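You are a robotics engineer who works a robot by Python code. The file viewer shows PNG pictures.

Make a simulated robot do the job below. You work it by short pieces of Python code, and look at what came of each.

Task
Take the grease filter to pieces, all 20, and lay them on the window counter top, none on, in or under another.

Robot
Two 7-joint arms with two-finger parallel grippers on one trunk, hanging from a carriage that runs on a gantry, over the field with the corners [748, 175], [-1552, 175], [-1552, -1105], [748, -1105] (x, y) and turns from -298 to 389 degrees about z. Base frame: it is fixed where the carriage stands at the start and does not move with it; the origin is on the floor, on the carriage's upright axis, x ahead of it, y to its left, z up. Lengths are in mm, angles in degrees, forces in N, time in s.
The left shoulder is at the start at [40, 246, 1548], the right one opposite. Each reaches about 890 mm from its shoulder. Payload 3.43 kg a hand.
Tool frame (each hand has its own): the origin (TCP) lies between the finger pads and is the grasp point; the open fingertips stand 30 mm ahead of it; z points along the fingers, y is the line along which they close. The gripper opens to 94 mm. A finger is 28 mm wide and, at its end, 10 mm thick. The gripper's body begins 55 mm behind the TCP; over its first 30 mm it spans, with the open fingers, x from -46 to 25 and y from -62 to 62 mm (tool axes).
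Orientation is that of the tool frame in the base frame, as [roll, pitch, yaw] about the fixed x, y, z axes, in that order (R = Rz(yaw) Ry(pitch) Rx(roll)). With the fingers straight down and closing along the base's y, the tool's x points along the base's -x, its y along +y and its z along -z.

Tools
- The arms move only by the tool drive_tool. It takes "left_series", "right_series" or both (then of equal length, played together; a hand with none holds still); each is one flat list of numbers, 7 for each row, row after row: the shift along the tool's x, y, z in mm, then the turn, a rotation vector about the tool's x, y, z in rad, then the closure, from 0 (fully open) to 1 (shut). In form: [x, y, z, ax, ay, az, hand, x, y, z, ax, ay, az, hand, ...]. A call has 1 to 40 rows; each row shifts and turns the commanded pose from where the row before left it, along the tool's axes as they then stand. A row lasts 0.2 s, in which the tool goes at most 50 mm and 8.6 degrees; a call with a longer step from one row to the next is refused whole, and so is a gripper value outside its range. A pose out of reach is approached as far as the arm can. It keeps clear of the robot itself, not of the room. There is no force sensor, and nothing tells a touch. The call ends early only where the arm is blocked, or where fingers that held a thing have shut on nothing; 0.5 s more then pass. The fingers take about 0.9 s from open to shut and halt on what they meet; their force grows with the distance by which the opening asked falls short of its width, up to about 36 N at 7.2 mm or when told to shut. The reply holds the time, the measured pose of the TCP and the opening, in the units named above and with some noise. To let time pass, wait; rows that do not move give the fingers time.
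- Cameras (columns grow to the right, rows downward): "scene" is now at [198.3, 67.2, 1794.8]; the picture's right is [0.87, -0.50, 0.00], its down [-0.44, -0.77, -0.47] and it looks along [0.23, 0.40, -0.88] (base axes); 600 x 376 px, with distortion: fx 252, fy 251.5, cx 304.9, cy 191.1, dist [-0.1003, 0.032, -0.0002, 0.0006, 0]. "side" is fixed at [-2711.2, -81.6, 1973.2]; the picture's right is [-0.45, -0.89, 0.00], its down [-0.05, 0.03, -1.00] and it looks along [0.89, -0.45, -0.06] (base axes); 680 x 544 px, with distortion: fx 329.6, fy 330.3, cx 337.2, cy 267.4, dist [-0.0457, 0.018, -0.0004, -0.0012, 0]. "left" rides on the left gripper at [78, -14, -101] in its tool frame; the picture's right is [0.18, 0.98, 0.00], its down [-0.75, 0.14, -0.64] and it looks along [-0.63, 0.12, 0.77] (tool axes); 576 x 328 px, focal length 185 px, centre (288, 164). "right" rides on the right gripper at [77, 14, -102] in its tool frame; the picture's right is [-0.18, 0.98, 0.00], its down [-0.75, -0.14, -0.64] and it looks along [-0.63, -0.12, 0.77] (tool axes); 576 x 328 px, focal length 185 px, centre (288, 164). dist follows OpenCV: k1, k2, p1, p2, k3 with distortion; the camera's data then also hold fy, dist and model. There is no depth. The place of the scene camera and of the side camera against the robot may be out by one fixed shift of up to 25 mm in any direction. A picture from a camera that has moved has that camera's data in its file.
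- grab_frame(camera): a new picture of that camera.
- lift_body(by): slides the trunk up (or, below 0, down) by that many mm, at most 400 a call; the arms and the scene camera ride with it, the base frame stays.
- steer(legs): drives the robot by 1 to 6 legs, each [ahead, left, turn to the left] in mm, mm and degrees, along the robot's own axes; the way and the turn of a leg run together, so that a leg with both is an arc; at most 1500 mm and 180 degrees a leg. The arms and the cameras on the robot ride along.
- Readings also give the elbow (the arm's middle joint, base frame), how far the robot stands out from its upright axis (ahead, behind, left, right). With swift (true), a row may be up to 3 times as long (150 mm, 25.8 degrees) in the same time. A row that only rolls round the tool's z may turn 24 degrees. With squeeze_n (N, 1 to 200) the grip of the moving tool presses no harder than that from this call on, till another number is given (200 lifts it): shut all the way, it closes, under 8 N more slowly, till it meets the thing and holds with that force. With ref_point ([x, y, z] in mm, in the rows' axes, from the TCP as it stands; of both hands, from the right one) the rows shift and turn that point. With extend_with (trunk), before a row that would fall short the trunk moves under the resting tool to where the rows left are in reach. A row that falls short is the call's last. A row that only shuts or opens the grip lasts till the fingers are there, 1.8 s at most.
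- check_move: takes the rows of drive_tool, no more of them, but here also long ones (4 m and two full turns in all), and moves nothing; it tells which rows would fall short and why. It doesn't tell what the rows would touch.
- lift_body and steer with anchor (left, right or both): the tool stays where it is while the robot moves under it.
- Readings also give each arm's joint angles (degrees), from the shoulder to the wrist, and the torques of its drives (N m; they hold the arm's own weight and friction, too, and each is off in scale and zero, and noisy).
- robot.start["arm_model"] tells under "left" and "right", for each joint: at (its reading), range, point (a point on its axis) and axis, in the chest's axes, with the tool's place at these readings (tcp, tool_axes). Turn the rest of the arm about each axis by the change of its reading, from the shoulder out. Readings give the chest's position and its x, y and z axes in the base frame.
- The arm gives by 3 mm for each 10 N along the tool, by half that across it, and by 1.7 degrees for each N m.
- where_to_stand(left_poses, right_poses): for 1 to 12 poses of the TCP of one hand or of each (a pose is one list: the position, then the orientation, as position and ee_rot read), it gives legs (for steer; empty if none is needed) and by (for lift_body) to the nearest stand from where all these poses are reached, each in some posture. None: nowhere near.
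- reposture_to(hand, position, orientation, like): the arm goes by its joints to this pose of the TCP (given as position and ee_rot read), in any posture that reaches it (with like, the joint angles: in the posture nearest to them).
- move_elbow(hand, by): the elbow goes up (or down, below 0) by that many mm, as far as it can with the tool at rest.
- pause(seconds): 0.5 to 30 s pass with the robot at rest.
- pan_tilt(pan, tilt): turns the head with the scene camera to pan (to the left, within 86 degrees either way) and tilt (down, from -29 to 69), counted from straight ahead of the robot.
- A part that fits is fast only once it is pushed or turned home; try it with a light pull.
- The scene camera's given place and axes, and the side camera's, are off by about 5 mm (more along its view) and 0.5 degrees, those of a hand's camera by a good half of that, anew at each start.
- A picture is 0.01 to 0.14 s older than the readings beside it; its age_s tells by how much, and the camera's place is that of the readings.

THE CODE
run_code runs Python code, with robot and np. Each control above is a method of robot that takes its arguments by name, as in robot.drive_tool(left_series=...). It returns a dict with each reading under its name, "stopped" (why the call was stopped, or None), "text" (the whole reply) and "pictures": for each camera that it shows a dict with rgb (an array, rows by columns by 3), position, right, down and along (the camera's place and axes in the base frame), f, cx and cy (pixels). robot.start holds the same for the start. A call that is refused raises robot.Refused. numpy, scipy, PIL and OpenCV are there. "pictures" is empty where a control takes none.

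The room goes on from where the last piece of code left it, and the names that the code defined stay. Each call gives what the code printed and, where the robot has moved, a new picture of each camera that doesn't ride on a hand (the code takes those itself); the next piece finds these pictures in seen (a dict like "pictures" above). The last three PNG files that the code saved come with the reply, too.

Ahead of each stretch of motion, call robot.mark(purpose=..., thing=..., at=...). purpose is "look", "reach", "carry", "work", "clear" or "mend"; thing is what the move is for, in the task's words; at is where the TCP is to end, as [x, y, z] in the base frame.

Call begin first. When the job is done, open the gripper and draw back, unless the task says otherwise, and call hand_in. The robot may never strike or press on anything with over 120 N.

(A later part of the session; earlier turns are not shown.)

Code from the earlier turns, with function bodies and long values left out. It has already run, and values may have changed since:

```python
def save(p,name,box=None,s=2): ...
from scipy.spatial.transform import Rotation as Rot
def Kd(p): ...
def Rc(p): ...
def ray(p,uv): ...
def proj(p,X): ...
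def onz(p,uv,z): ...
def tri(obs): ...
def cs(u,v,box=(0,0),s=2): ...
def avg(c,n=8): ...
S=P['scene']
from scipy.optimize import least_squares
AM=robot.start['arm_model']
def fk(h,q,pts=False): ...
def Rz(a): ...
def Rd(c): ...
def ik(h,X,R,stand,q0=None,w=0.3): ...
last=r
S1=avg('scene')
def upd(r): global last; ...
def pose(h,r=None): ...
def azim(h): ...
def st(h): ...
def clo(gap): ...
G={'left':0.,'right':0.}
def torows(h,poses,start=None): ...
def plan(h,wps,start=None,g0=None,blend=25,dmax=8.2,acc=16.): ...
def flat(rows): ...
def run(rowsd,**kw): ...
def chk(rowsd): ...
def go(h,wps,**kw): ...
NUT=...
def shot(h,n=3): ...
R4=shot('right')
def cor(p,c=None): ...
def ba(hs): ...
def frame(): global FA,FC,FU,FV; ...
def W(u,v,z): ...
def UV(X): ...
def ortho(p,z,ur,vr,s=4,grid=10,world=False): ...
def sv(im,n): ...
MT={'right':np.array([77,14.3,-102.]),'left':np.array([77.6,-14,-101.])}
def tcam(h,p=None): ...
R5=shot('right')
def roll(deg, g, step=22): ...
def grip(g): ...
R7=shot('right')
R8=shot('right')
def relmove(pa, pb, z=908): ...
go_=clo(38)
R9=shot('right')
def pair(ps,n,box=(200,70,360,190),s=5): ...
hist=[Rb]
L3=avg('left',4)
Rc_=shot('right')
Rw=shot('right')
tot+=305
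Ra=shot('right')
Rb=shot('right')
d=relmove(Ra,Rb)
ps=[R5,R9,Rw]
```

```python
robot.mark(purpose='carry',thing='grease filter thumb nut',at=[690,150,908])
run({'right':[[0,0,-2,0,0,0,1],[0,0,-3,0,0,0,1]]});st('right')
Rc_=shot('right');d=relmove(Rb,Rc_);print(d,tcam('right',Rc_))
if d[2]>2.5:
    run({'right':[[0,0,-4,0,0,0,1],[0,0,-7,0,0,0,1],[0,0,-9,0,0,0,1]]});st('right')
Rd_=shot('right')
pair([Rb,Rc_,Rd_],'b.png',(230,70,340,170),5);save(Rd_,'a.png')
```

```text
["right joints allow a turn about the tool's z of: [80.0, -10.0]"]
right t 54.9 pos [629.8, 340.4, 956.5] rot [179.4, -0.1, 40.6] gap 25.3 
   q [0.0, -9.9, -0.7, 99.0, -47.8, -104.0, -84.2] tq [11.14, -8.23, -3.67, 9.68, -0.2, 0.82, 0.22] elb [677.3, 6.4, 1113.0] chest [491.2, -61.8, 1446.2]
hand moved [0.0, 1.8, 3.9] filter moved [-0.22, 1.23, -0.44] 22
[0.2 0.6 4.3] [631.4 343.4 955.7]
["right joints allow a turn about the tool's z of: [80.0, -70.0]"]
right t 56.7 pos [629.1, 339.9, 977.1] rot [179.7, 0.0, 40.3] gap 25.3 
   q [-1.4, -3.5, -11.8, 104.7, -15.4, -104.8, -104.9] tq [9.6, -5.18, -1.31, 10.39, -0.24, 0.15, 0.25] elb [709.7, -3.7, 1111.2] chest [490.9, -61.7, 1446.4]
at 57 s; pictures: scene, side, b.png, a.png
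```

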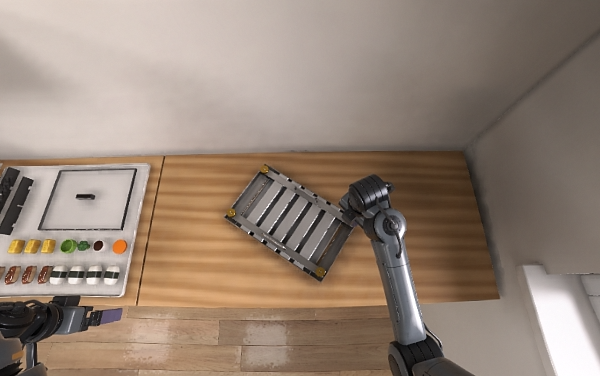

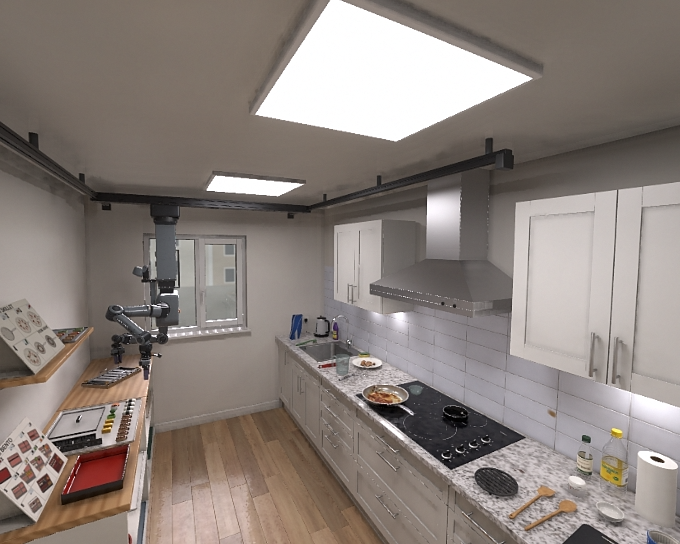

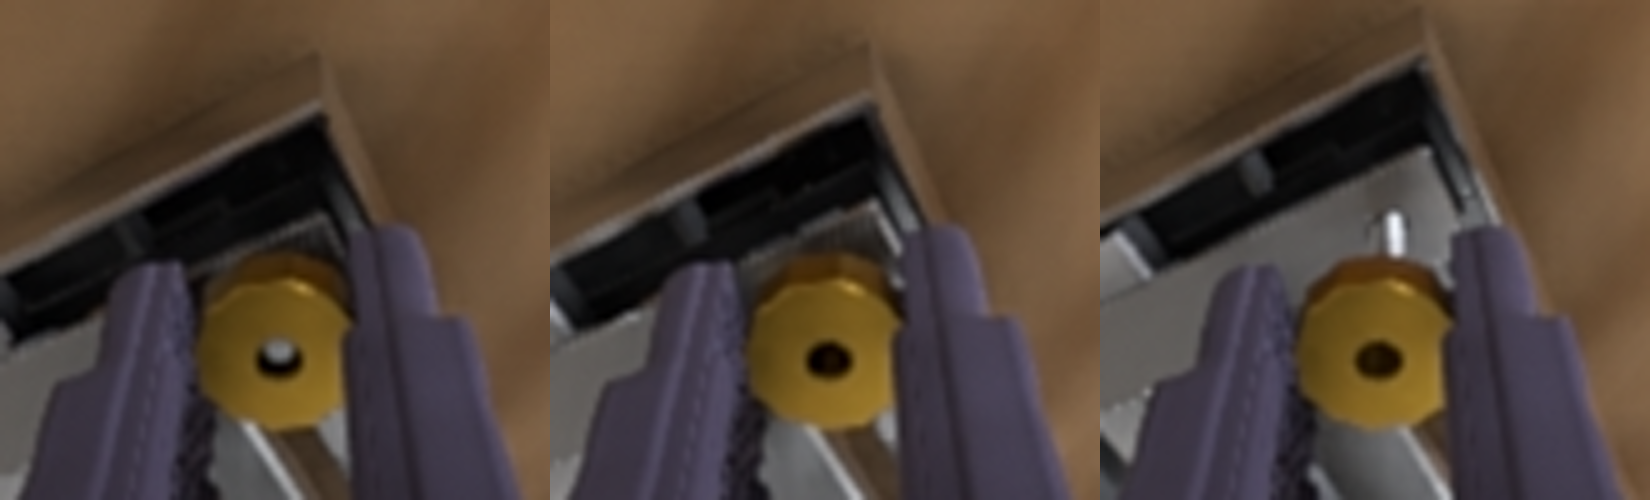

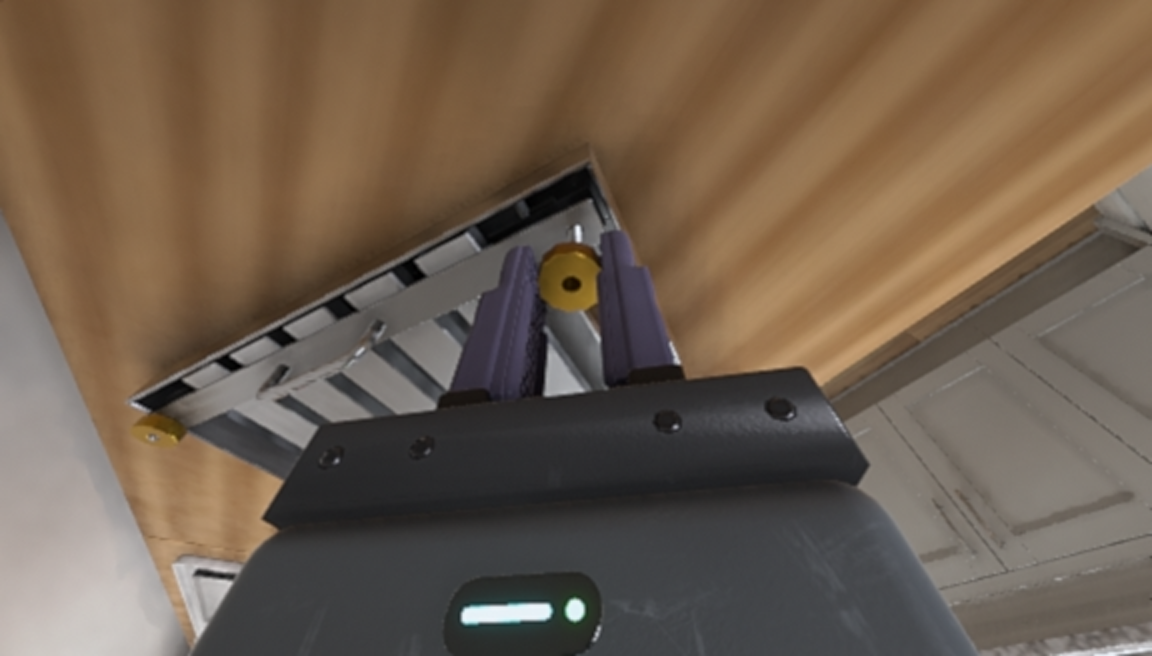

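```python
c7=UV(cor(R7)['position']);print(c7)
for nm,pt in (('top',(188.5,124.3)),('bot',(190.5,129.3))):
    d=np.array([*pt,924.4])-c7
    print(nm,[(z,np.round((c7+d*(z-c7[2])/d[2])[:2],1).tolist()) for z in (908,906,904,885,880,875)])
sv(np.vstack([np.hstack([ortho(p,z,(165,205),(100,140),9) for p in (R7,Rd_,R5,R4)]) for z in (906,880)]),'a.png')
print('sill',tri([(S,cs(1338,287,(150,90),4)),(S1,cs(988,537))]))
def chest():
    return np.array(last['chest position']),np.array(last['chest axes']).T
def stand(): 
    c,A=chest();return (c[0],c[1],np.degrees(np.arctan2(A[1,0],A[0,0])),c[2])
q0=np.array(last['left_joint angles'])
for X,c in [([215,330,1060],-150)]:
    q1,e=ik('left',X,Rd(c),stand(),q0=np.array([5,20,-20,105,20,-100,40.]));print(q1,e)
    C,A=chest()
    for s_ in np.linspace(0,1,11):
        T,R,pts=fk('left',q0+(q1-q0)*s_,True);print(C+A@T,(A@R)[:,2],'elbow',C+A@pts[3],'cam',C+A@(T+R@MT['left']))
```

```text
[ 203.1  162.1 1048.8]
top [(908, [186.6, 119.3]), (906, [186.3, 118.7]), (904, [186.1, 118.1]), (885, [183.9, 112.3]), (880, [183.3, 110.8]), (875, [182.7, 109.3])]
bot [(908, [188.8, 125.0]), (906, [188.6, 124.4]), (904, [188.4, 123.9]), (885, [186.5, 118.9]), (880, [186.0, 117.6]), (875, [185.5, 116.3])]
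sill (array([1084.7,  193.3, 1007.2]), [2.1, 2.1])
[  -4.4   -0.5    6.3  121.2    0.1 -115.   -65.1] 12.797726850719956
[ -31.    83.  1050.3] [ 0.  0. -1.] elbow [  85.9  281.6 1484.6] cam [ -18.8    5.  1151.1]
[-145.9    1.3 1108.2] [-0.4 -0.2 -0.9] elbow [  96.7  289.4 1436. ] cam [-123.5  -52.7 1222.2]
[-237.8  -29.2 1211.1] [-0.7 -0.3 -0.7] elbow [ 108.7  289.2 1386. ] cam [-200.4  -47.5 1332.3]
[-293.7    4.  1325.1] [-0.9 -0.2 -0.4] elbow [ 121.9  280.6 1335.7] cam [-231.    24.6 1434.9]
[-306.4   93.3 1414.3] [-1.   0.1 -0.2] elbow [ 136.4  263.3 1286.3] cam [-211.6  136.7 1488.7]
[-275.2  213.6 1452.3] [-0.9  0.4 -0.1] elbow [ 152.1  237.  1239.5] cam [-153.9  245.7 1478.1]
[-205.8  331.3 1429.1] [-0.7  0.6 -0.2] elbow [ 169.   201.8 1196.8] cam [ -79.1  316.4 1417.5]
[-108.9  414.7 1353.3] [-0.5  0.7 -0.4] elbow [ 187.   158.1 1160.3] cam [  -7.1  338.7 1337.3]
[   2.   443.2 1247.1] [-0.3  0.7 -0.7] elbow [ 205.8  107.  1131.8] cam [  52.4  326.4 1263. ]
[ 113.7  411.7 1138.3] [-0.1  0.4 -0.9] elbow [ 225.2   49.9 1113.3] cam [ 102.5  301.6 1202.9]
[ 215.   330.1 1051.6] [-0.  0. -1.] elbow [ 244.9  -11.1 1106.2] cam [ 155.1  276.  1151. ]
at 57 s; pictures: a.png
```

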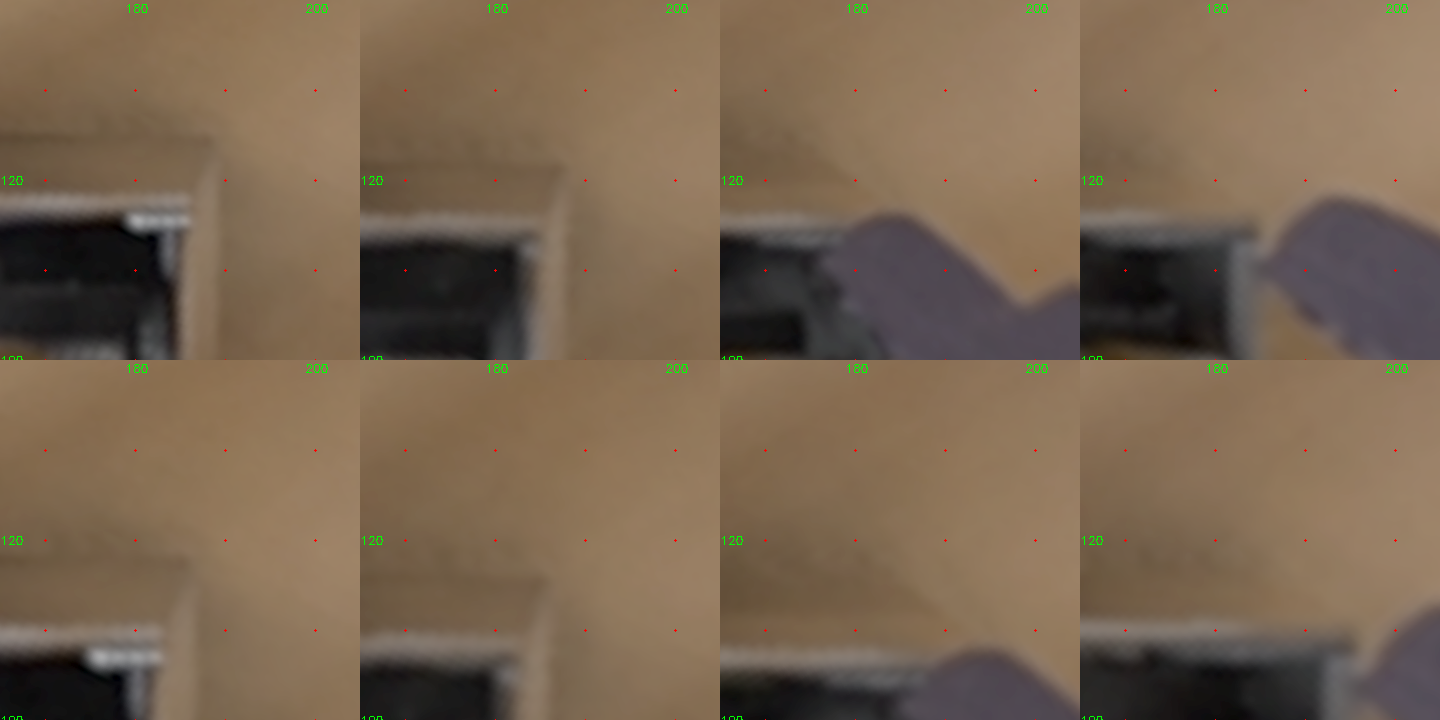

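```python
def sim(h,poses,q=None,every=3):
    q=np.array(last[h+'_joint angles']) if q is None else q
    C,A=chest();rg=np.array(AM[h]['range']);mid=rg.mean(1);hw=(rg[:,1]-rg[:,0])/2
    for i,(X,R,g) in enumerate(poses):
        Xc=A.T@(X-C);Rq=A.T@R;qp=q.copy()
        def f(q):
            T,Rt=fk(h,q);return np.r_[T-Xc,300*Rot.from_matrix(Rt@Rq.T).as_rotvec(),.02*(q-qp),1.0*((q-mid)/hw)**3]
        s=least_squares(f,np.clip(q,rg[:,0]+.1,rg[:,1]-.1),bounds=(rg[:,0],rg[:,1]));q=s.x
        if i%every==0 or i==len(poses)-1: print(X,q,round(np.linalg.norm(s.fun[:6]),1),C+A@fk(h,q,True)[2][3])
    return q
pl=plan('left',[([245,360,1000],-150,clo(60),45)]);q=sim('left',pl)
print(chk({'left':torows('left',pl)})['text'])
sim('left',[(np.array([-33,82,1054.]),Rd(-91),0)]*15)
```

```text
[ -22.6   92.6 1049.2] [101.8  23.2 123.6 127.8  52.4 -13.  124.6] 0.0 [  94.8  285.3 1490.8]
[  60.9  176.1 1033.8] [101.1   1.8 133.5 129.8  47.6 -16.7 129.5] 0.0 [ 219.7  320.  1490.5]
[ 155.2  270.2 1016.5] [105.7 -15.  146.5 123.   37.  -11.3 136. ] 0.0 [ 323.5  308.4 1511.1]
[ 236.2  351.2 1001.6] [103.1 -23.  147.  107.6  40.   -1.7 135.8] 21.9 [ 369.2  297.1 1493.3]
[ 245.  360. 1000.] [102.7 -23.  147.  105.2  40.4  -0.3 135.4] 25.9 [ 369.2  297.5 1490.7]
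left hand would fall short: row 9, 10, 11 (row 9: joint 2, 3 at its end (1 is at the shoulder); short by 27.0 mm and 4.0 degrees; another posture of the arm reaches the last pose; with extend_with the robot looks for a place from which the rows are in reach)
[ -33.   82. 1054.] [102.6  25.7 121.8 127.4  52.8 -11.8 124.4] 0.0 [  81.1  277.5 1494.4]
[ -33.   82. 1054.] [105.4  27.3 122.6 127.6  49.6 -11.1 123.6] 0.0 [  73.1  270.6 1506.9]
[ -33.   82. 1054.] [106.7  28.  122.9 127.7  48.1 -10.7 123.1] 0.0 [  69.3  267.  1512.5]
[ -33.   82. 1054.] [107.4  28.4 123.1 127.7  47.3 -10.6 122.9] 0.0 [  67.4  265.1 1515.4]
[ -33.   82. 1054.] [107.7  28.6 123.2 127.7  46.9 -10.5 122.8] 0.0 [  66.3  264.1 1516.9]
[ -33.   82. 1054.] [107.9  28.7 123.2 127.7  46.7 -10.5 122.8] 0.0 [  65.9  263.7 1517.5]
at 57 s; pictures: scene, side
```

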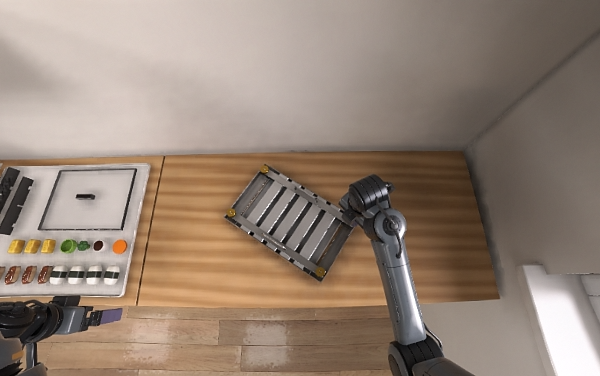

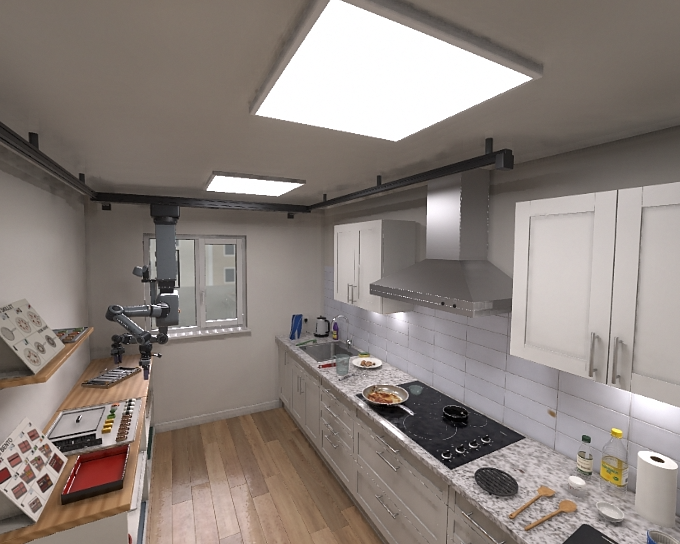

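```python
robot.mark(purpose='carry',thing='grease filter thumb nut',at=[660,225,913])
go('right',[([655,245,980],-40,1,40),([660,225,950],-60,1,30),([660,225,921],-60,1,20)]);st('right')
Re=shot('right');print(tcam('right',Re),UV(cor(Re)['position']));save(Re,'a.png')
sv(np.hstack([ortho(Re,z,(150,210),(-60,130),5) for z in (906,880)]),'b.png')
```

```text
STOPPED: stopped in row 10 (right hand): the held thing left the tool; the commanded pose is now the measured one
["right joints allow a turn about the tool's z of: [10.0, -140.0]", 'stopped in row 10 (right hand): the held thing left the tool; the commanded pose is now the measured one']
Traceback (most recent call last):
  File "code24", line 3, in <module>
    go('right',[([655,245,980],-40,1,40),([660,225,950],-60,1,30),([660,225,921],-60,1,20)]);st('right')
    ~~^^^^^^^^^^^^^^^^^^^^^^^^^^^^^^^^^^^^^^^^^^^^^^^^^^^^^^^^^^^^^^^^^^^^^^^^^^^^^^^^^^^^^^
  File "code7", line 63, in go
    return run({h:torows(h,plan(h,wps))},**kw)
  File "code7", line 56, in run
    if r.get('stopped'): raise RuntimeError(r['stopped'])
                         ^^^^^^^^^^^^^^^^^^^^^^^^^^^^^^^^
RuntimeError: stopped in row 10 (right hand): the held thing left the tool; the commanded pose is now the measured one
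at 59 s; pictures: scene, side
```

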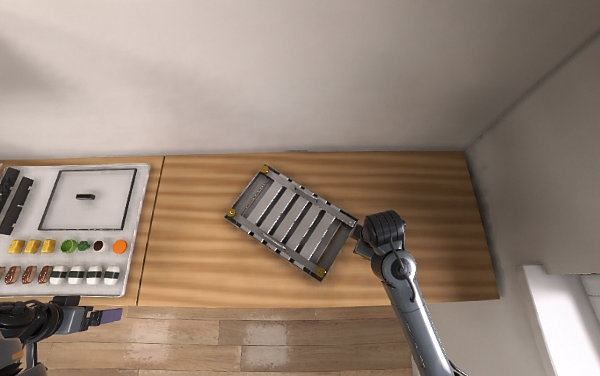

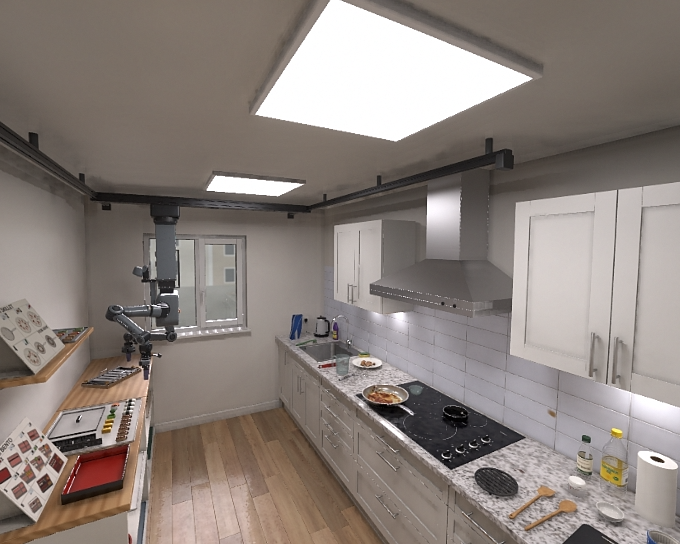

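```python
st('right');print(last['text'])
Re=shot('right');save(Re,'a.png')
S2=avg('scene',3);save(S2,'b.png',(200,140,520,376),4)
```

```text
right t 59.2 pos [651.9, 261.3, 977.8] rot [179.8, 0.1, -27.4] gap 0.0 
   q [-13.6, 6.4, -19.5, 118.7, 6.7, -104.0, -49.9] tq [4.87, -2.94, 0.43, 9.79, -0.28, 0.09, 0.19] elb [762.5, -78.4, 1114.0] chest [490.8, -61.6, 1446.4]
t: 59.2
left_position: [-33.1, 82.3, 1051.1]
left_ee_rot: [180.0, 0.0, -91.3]
left_finger_gap: 93.8
left_joint angles: [100.6, 24.8, 122.1, 127.1, 54.4, -12.8, 125.0]
left_joint torques: [10.8, -1.07, -6.07, 1.64, 0.08, -0.33, -0.13]
left_elbow: [82.7, 282.6, 1484.0]
right_position: [651.9, 261.3, 977.8]
right_ee_rot: [179.8, 0.1, -27.4]
right_finger_gap: 0.0
right_joint angles: [-13.6, 6.4, -19.5, 118.7, 6.7, -104.0, -49.9]
right_joint torques: [4.87, -2.94, 0.43, 9.79, -0.28, 0.09, 0.19]
right_elbow: [762.5, -78.4, 1114.0]
right joints allow a turn about the tool's z of: [10.0, -140.0]
trunk travel left (down, up): [-681.0, 100.0]
robot x, y, heading: [494.0, -66.2, 88.8]
stands out: [417.0, 94.0, 601.0, 338.0]
chest position: [490.8, -61.6, 1446.4]
chest axes: [[0.0218, 0.9998, 0.0001], [-0.9998, 0.0218, 0.0], [0.0, -0.0001, 1.0]]
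head pan, tilt: [0.0, 68.8]
stopped in row 10 (right hand): the held thing left the tool; the commanded pose is now the measured one
at 59 s; pictures: a.png, b.png
```

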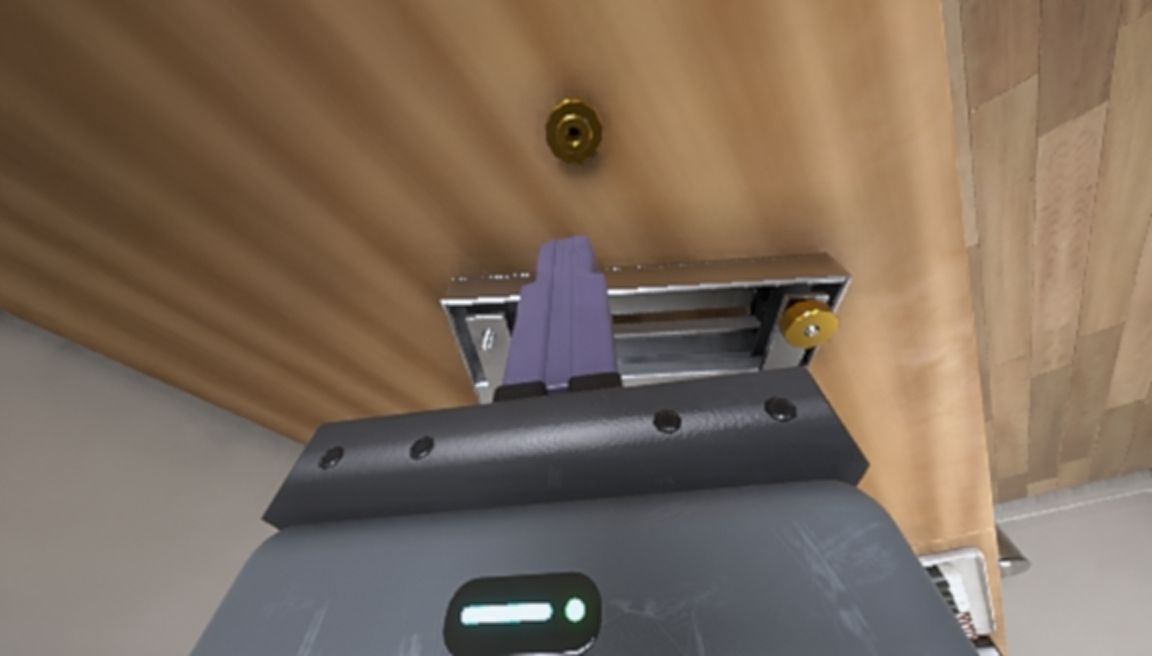

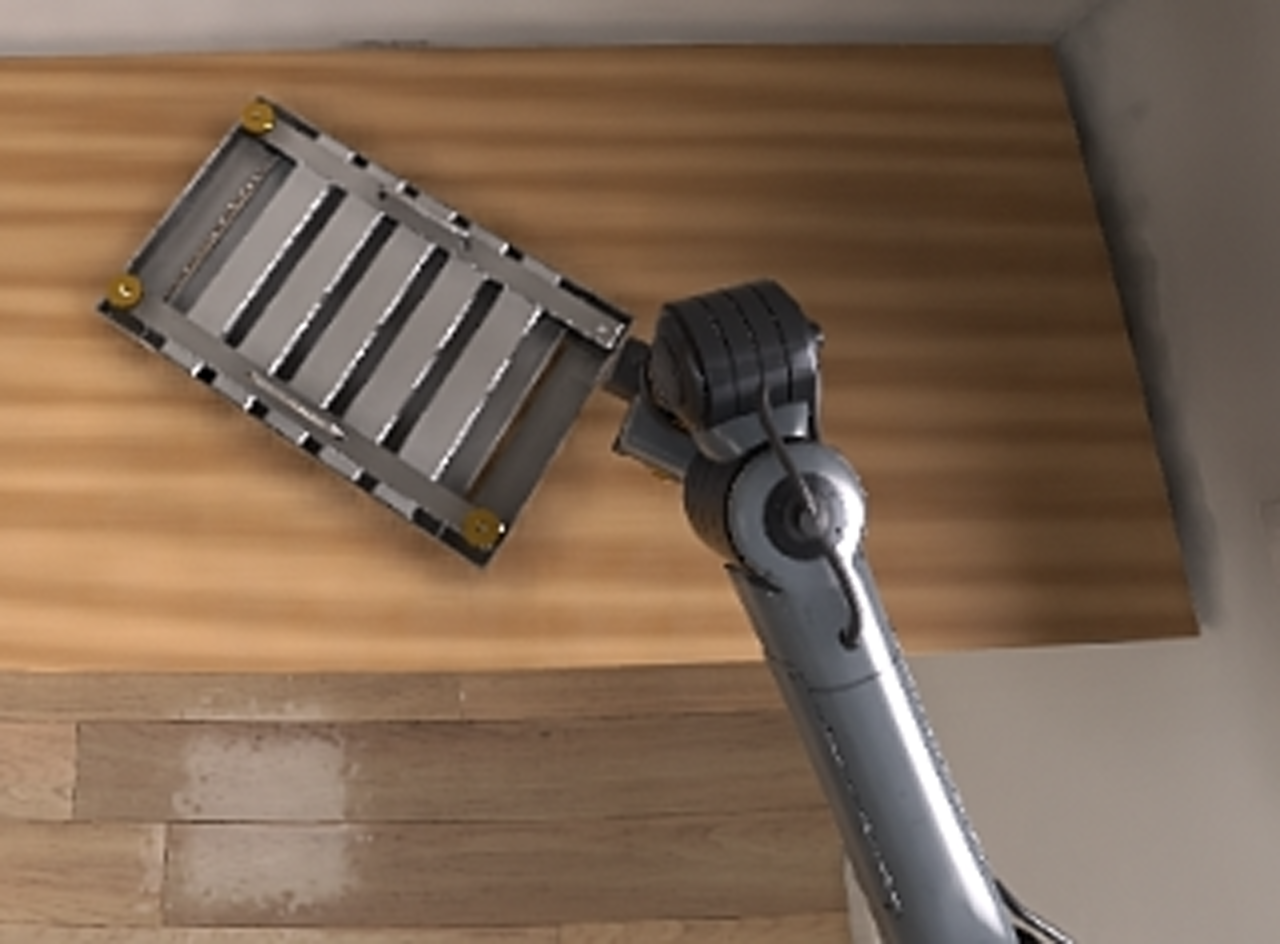

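```python
ce=UV(cor(Re)['position']);print(ce,tcam('right',Re))
sv(np.hstack([ortho(Re,z,(150,210),(-130,130),4) for z in (924.4,906,880)]),'b.png')
save(Re,'a.png',(260,40,315,95),14)
print([onz(cor(Re),cs(573.5,132),z) for z in (880,892)])
```

```text
[ 306.6   29.3 1080. ] [652.5 261.9 978.1]
[array([680.7, 239.4, 880. ]), array([682.7, 237.8, 892. ])]
at 59 s; pictures: b.png, a.png
```

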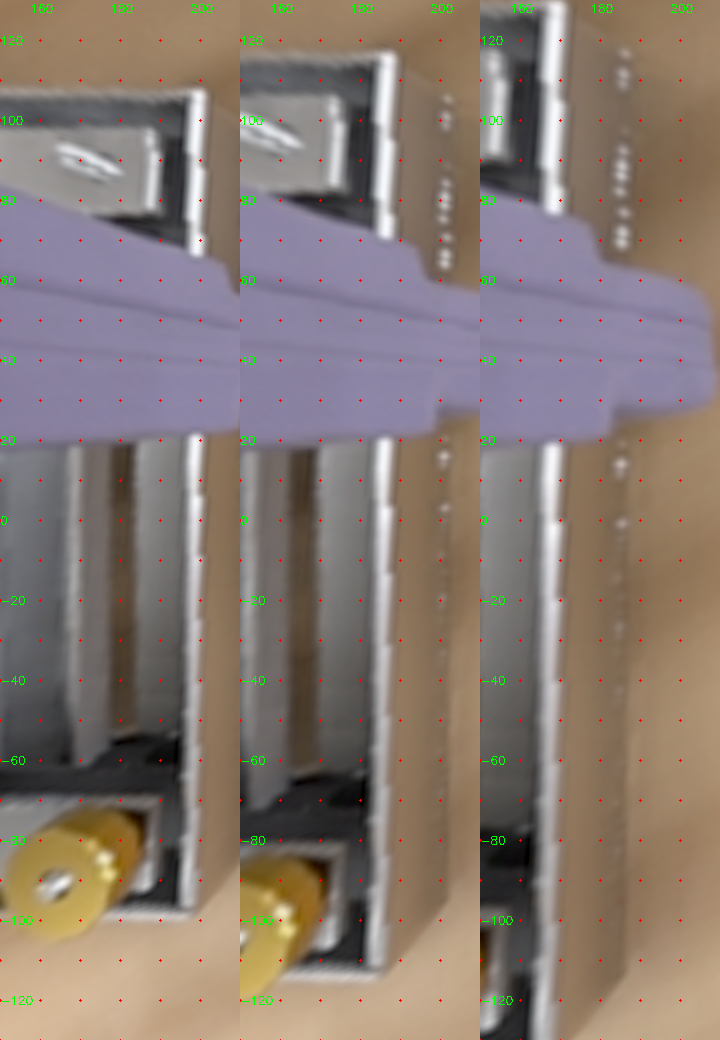

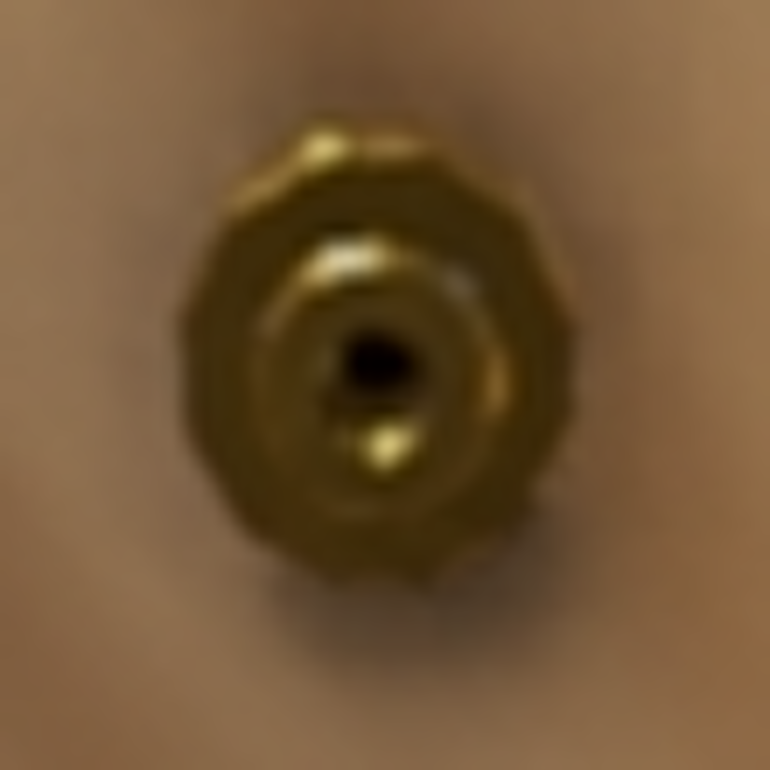

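```python
robot.mark(purpose='mend',thing='fallen thumb nut of the grease filter',at=[682,238.5,912])
G['right']=1.
go('right',[([681.5,238,950],-55,clo(46),25),([681.5,238,912],-55,clo(46),14)]);st('right')
Rf=shot('right');print(tcam('right',Rf));pair([Rf],'a.png',(200,70,360,190),7)
```

```text
["right joints allow a turn about the tool's z of: [250.0, -200.0]"]
right t 60.9 pos [680.6, 236.9, 912.6] rot [-179.9, -0.3, -54.8] gap 45.5 
   q [-19.4, 7.2, -17.3, 112.8, 15.6, -92.5, -33.3] tq [3.38, -1.93, -0.38, 10.38, -0.21, 0.28, 0.28] elb [767.5, -109.1, 1120.4] chest [490.9, -61.7, 1446.4]
[681.5 237.5 912.1]
at 61 s; pictures: scene, side, a.png
```

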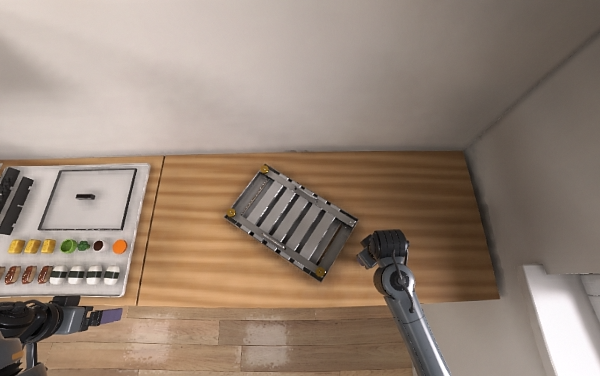

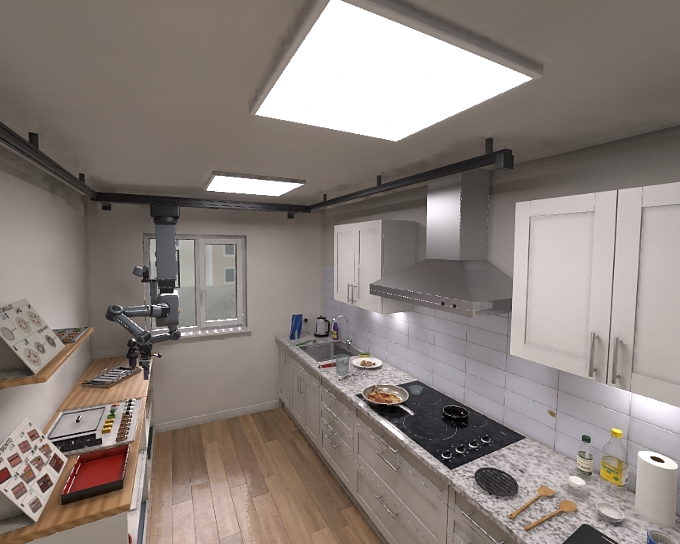

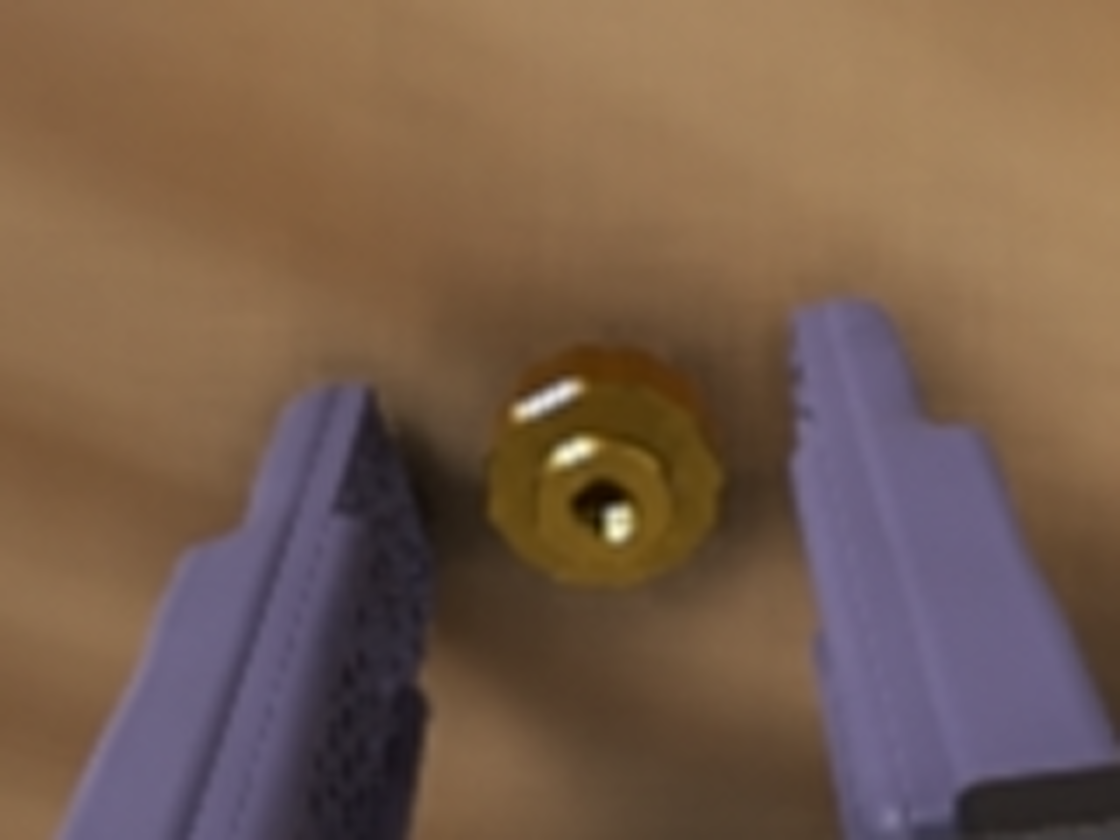

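```python
print('collar',tri([(cor(Re),cs(383,385,(260,40),14)),(cor(Rf),cs(603,512,(200,70),7))]))
print('disc',tri([(cor(Re),cs(380,365,(260,40),14)),(cor(Rf),cs(605,487,(200,70),7))]))
run({'right':grip(1)},squeeze_n=15);st('right')
Rg=shot('right')
CMD={'right':(np.array([681.5,238,912.]),Rd(-55))}
def mv(d,pre=None,post=None,blend=25,check=False,**kw):
    rows={};new={}
    for h,wps in d.items():
        pl=plan(h,wps,start=CMD[h],blend=blend,g0=(pre[h][-1][6] if pre and h in pre else None))
        rows[h]=(pre or {}).get(h,[])+torows(h,pl,start=CMD[h])+(post or {}).get(h,[]);new[h]=pl[-1][:2]
    if max(len(v) for v in rows.values())<=40:
        t=chk(rows)['text']
        if 'every row' not in t or check:
            print(t,{h:len(v) for h,v in rows.items()})
            if check: return
            raise RuntimeError('not in reach')
    r=run(rows,**kw);CMD.update(new);return r
robot.mark(purpose='mend',thing='fallen thumb nut of the grease filter',at=[652,218,911])
mv({'right':[([681.5,238,922],None,1,15),([652,218,922],-70,1,20),([652,218,911.5],None,1,8)]},blend=8);st('right')
Rh=shot('right');print(tcam('right',Rh));pair([Rg,Rh],'a.png')
```

```text
collar (array([681.9, 237.8, 894.8]), [0.2, 0.2])
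disc (array([681.8, 237.9, 889.4]), [0.4, 0.4])
["right joints allow a turn about the tool's z of: [250.0, -200.0]"]
right t 62.7 pos [680.6, 236.9, 912.6] rot [-179.9, -0.3, -54.8] gap 26.2 
   q [-19.4, 7.2, -17.3, 112.8, 15.6, -92.5, -33.3] tq [3.7, -2.9, 0.02, 9.74, -0.18, 0.23, 0.23] elb [767.5, -109.1, 1120.4] chest [490.9, -61.7, 1446.4]
["right joints allow a turn about the tool's z of: [220.0, -220.0]"]
right t 63.9 pos [649.3, 217.0, 912.3] rot [179.9, 0.0, -69.7] gap 26.2 
   q [-19.2, 11.0, -26.5, 113.9, 22.6, -92.0, -15.6] tq [2.82, -2.48, 0.09, 10.31, -0.24, 0.28, 0.21] elb [782.6, -112.0, 1122.6] chest [490.8, -61.7, 1446.4]
[650.2 218.9 913.7]
at 64 s; pictures: scene, side, a.png
```

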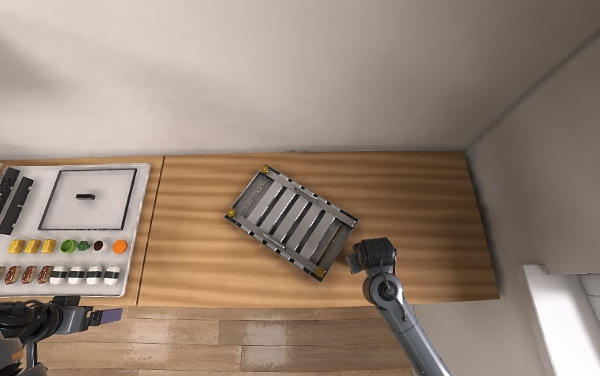

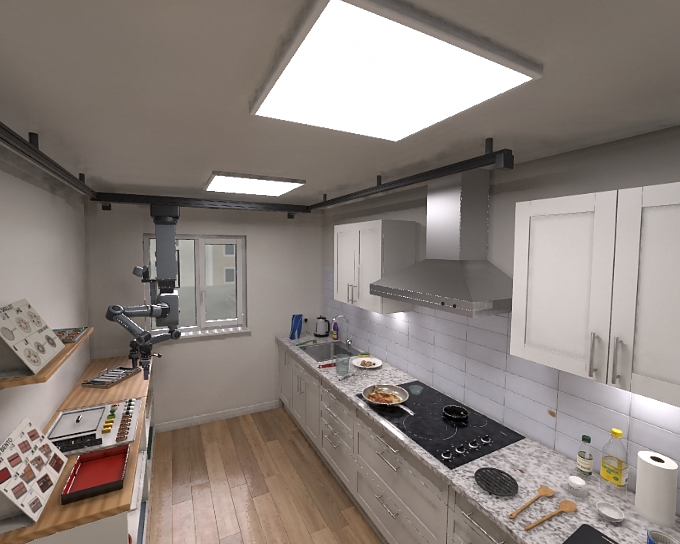

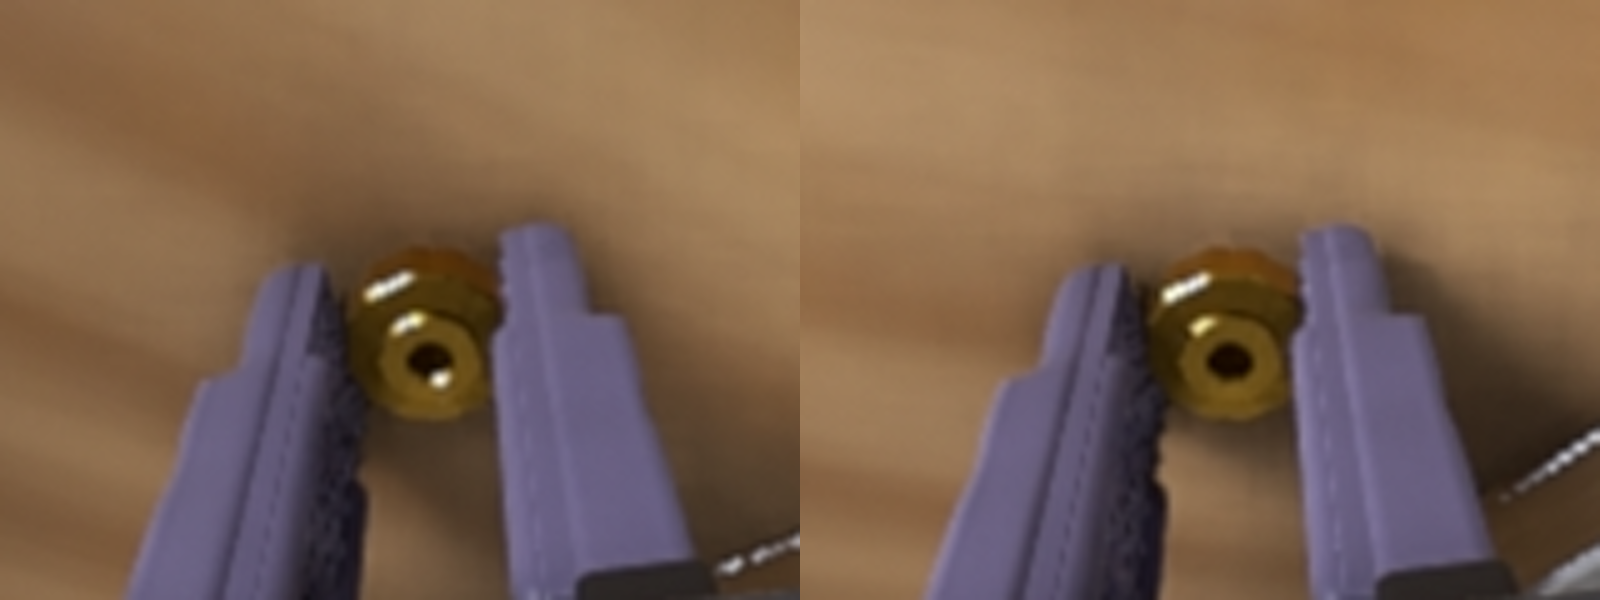

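```python
robot.mark(purpose='clear',thing='grease filter thumb nut',at=[652,218,935])
run({'right':grip(clo(44))})
robot.mark(purpose='reach',thing='grease filter thumb nut',at=[530,190.6,946])
mv({'right':[([648,217,980],-85,clo(44),30),([531,190.5,982],-165,clo(44),40),([530.5,190.5,970],-170,clo(44),20)]},blend=15);st('right')
R10=shot('right');print(tcam('right',R10))
def nutview(p,n,z=926,s=10,w=25):
    X=NUT[n];return ortho(p,z,(round(X[0])-w,round(X[0])+w),(round(X[1])-w,round(X[1])+w),s,grid=5,world=True)
sv(nutview(R10,'SE'),'a.png');save(R10,'b.png')
for X,c in [([200,380,1020],-120),([180,400,1030],-120),([150,400,1030],-110)]:
    q1,e=ik('left',X,Rd(c),stand(),q0=np.array([5,10,0,105,20,-100,0.]));print(q1,e)
```

```text
["right joints allow a turn about the tool's z of: [220.0, -220.0]"]
["right joints allow a turn about the tool's z of: [80.0, -110.0]"]
right t 68.4 pos [530.3, 191.5, 971.8] rot [179.9, 0.0, -170.2] gap 44.1 
   q [3.7, 18.2, -65.6, 116.0, 45.4, -105.2, 101.0] tq [5.31, -4.8, 2.12, 9.72, -0.13, 0.35, 0.24] elb [815.7, 3.6, 1115.4] chest [490.9, -61.7, 1445.9]
[530.1 191.7 970.3]
[   3.2    7.2   -0.8  107.3   20.  -111.6  -47. ] 0.011803062695585467
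[   7.     7.1    2.4  104.1   17.9 -112.4  -48.7] 0.011937190628650854
[   7.4    7.4    6.7  103.    17.2 -112.2  -42.4] 0.011709899622764185
at 68 s; pictures: scene, side, a.png, b.png
```

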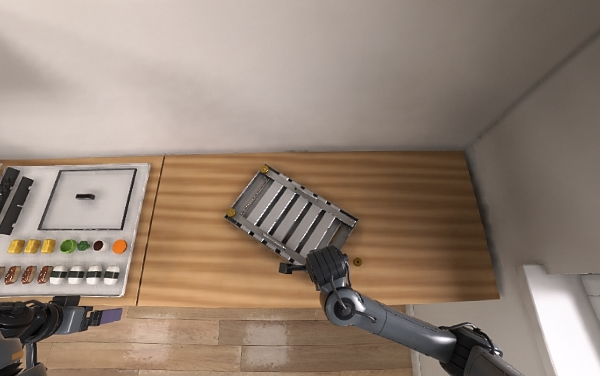

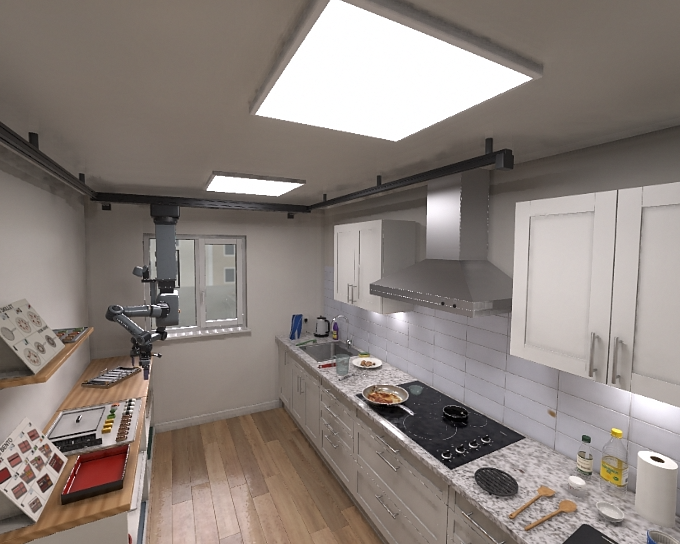

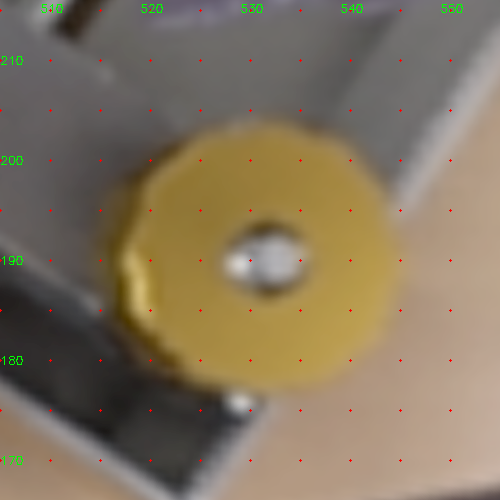

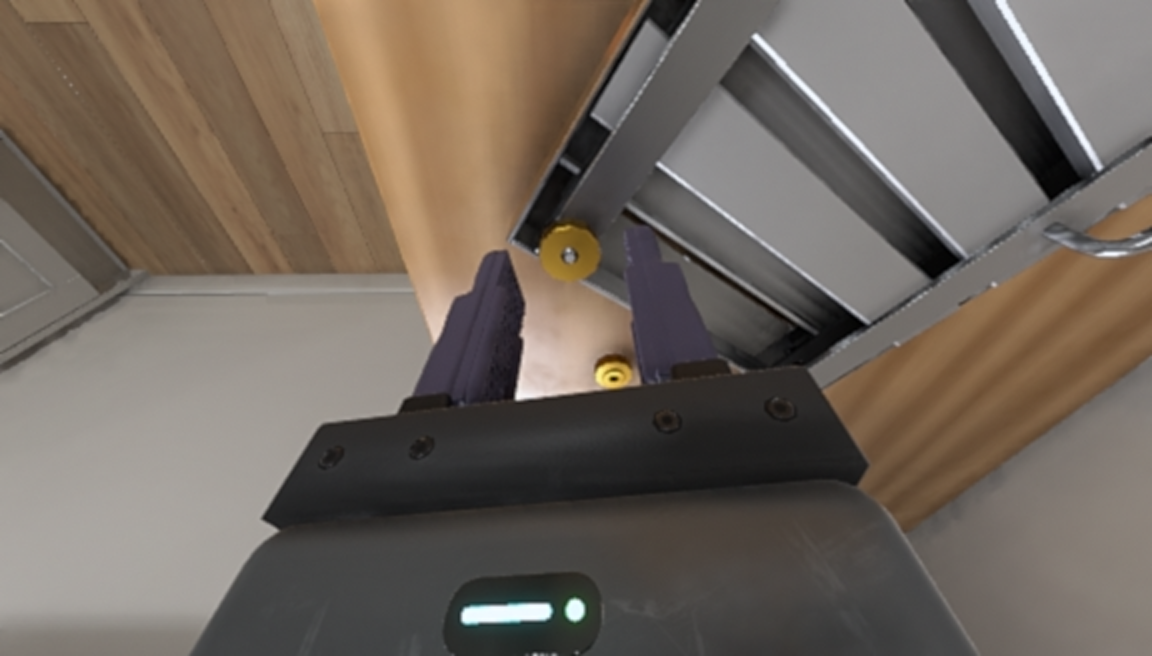

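```python
NUT['SE']=np.array([531.2,190.5,926.])
X=[175,355,1025];q1,e=ik('left',X,Rd(-115),stand(),q0=np.array([5,10,0,105,20,-100,0.]));print(q1,e)
robot.mark(purpose='reach',thing='grease filter thumb nut',at=[255,372,946])
r=upd(robot.reposture_to(hand='left',position=X,orientation=[180,0,-115],like=[float(v) for v in q1]));print(r['text'])
L4=shot('left');print(tcam('left',L4));save(L4,'b.png')
sv(np.hstack([nutview(L4,'SW'),nutview(L4,'NW')]),'a.png')
```

```text
[  -0.5    7.7    3.1  111.7   20.3 -112.9  -45.7] 0.012712650547525456
Traceback (most recent call last):
  File "code30", line 5, in <module>
    r=upd(robot.reposture_to(hand='left',position=X,orientation=[180,0,-115],like=[float(v) for v in q1]));print(r['text'])
          ~~~~~~~~~~~~~~~~~~^^^^^^^^^^^^^^^^^^^^^^^^^^^^^^^^^^^^^^^^^^^^^^^^^^^^^^^^^^^^^^^^^^^^^^^^^^^^^
Refused: it found no way there; nothing moved
at 68 s; pictures: scene, side
```

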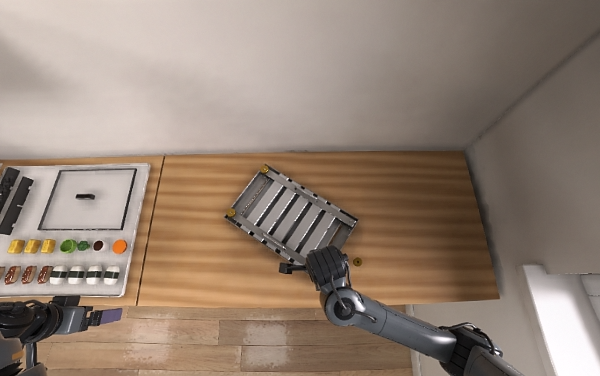

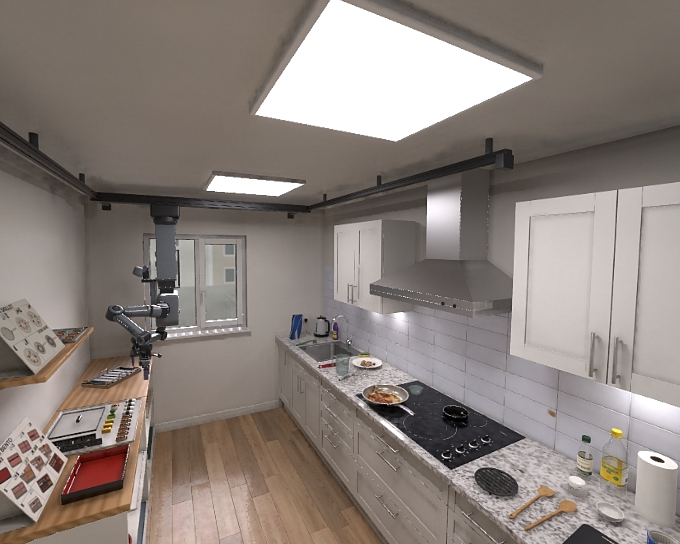

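```python
def nullwalk(h,X,R,q,sign,n=60,step=6):
    C,A=chest();rg=np.array(AM[h]['range']);Xc=A.T@(np.array(X)-C);Rq=A.T@R
    def e(q):
        T,Rt=fk(h,q);return np.r_[T-Xc,300*Rot.from_matrix(Rt@Rq.T).as_rotvec()]
    def J(q): return np.array([(e(q+1e-3*np.eye(7)[i])-e(q))/1e-3 for i in range(7)]).T
    prev=np.array([sign,0,0,0,0,0,0.])
    for k in range(n):
        for _ in range(4): q=q-np.linalg.pinv(J(q))@e(q)
        bad=[i+1 for i in range(7) if not rg[i,0]<=q[i]<=rg[i,1]]
        if k%3==0: print(q,C+A@fk(h,q,True)[2][3],bad)
        v=np.linalg.svd(J(q))[2][-1];v*=np.sign(v@prev);prev=v;q=q+step*v
nullwalk('left',*pose('left'),np.array(last['left_joint angles']),-1,n=66)
```

```text
[100.7  24.9 121.7 127.   54.5 -12.5 124.9] [  85.4  281.3 1484.6] []
[ 90.3  19.3 117.8 126.1  66.7 -15.8 127.9] [ 114.6  297.4 1432.7] []
[ 79.8  14.4 113.  125.   78.7 -19.7 130.5] [ 140.2  299.8 1377.3] []
[ 69.4  10.6 107.4 123.8  90.8 -24.1 132.2] [ 160.5  288.8 1321.8] [5]
[ 58.9   8.  101.2 122.5 102.8 -28.8 133. ] [ 174.1  265.8 1269.8] [5]
[ 48.6   6.8  94.8 121.1 115.  -33.7 132.6] [ 180.2  233.1 1224. ] [5]
[ 38.6   6.8  88.6 119.6 127.5 -38.3 130.7] [ 178.8  193.5 1186.6] [5]
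[ 29.2   8.1  82.9 118.2 140.5 -42.5 127.1] [ 171.   150.4 1158.8] [5]
[ 20.5  10.1  78.  117.  153.8 -45.7 121.7] [ 158.8  106.4 1140.7] [5]
[ 12.3  12.5  74.1 116.2 167.4 -47.7 115. ] [ 144.4   63.2 1131. ] [5]
[  4.4  15.1  70.8 116.  181.2 -48.3 107.6] [ 129.5   20.7 1128.3] [5]
[ -3.7  17.8  67.9 116.3 194.9 -47.5 100.2] [ 114.3  -21.7 1132.1] [5]
[-12.1  20.8  65.1 117.2 208.5 -45.2  93.6] [  97.9  -64.6 1143.2] [5]
[-21.2  24.3  62.1 118.5 221.9 -41.8  88.5] [  79.1 -106.5 1163.3] [5]
[-30.8  28.6  59.3 119.9 235.  -37.4  85.2] [  57.  -144.5 1193.4] [5]
[-41.1  33.7  57.  121.4 247.6 -32.6  83.6] [  32.4 -174.6 1233.2] [5]
[-51.9  39.3  55.7 122.8 259.8 -27.8  83.4] [   7.  -193.7 1280.5] [5]
[-63.4  45.1  55.9 124.1 271.4 -23.3  84.4] [ -16.8 -200.2 1331.5] [5]
[-75.7  50.6  57.9 125.1 282.2 -19.4  86.1] [ -36.9 -194.7 1381.9] [1, 5]
[-88.8  55.3  61.8 126.  292.2 -16.1  88.2] [ -52.1 -179.9 1427.6] [1, 5]
[-102.5   58.8   67.6  126.7  301.1  -13.6   90.4] [ -62.5 -159.2 1466.7] [1, 5]
[-116.4   61.3   74.6  127.2  309.2  -11.6   92.5] [ -68.7 -135.3 1499.1] [1, 5]
at 68 s; pictures: none, as the robot has not moved
```

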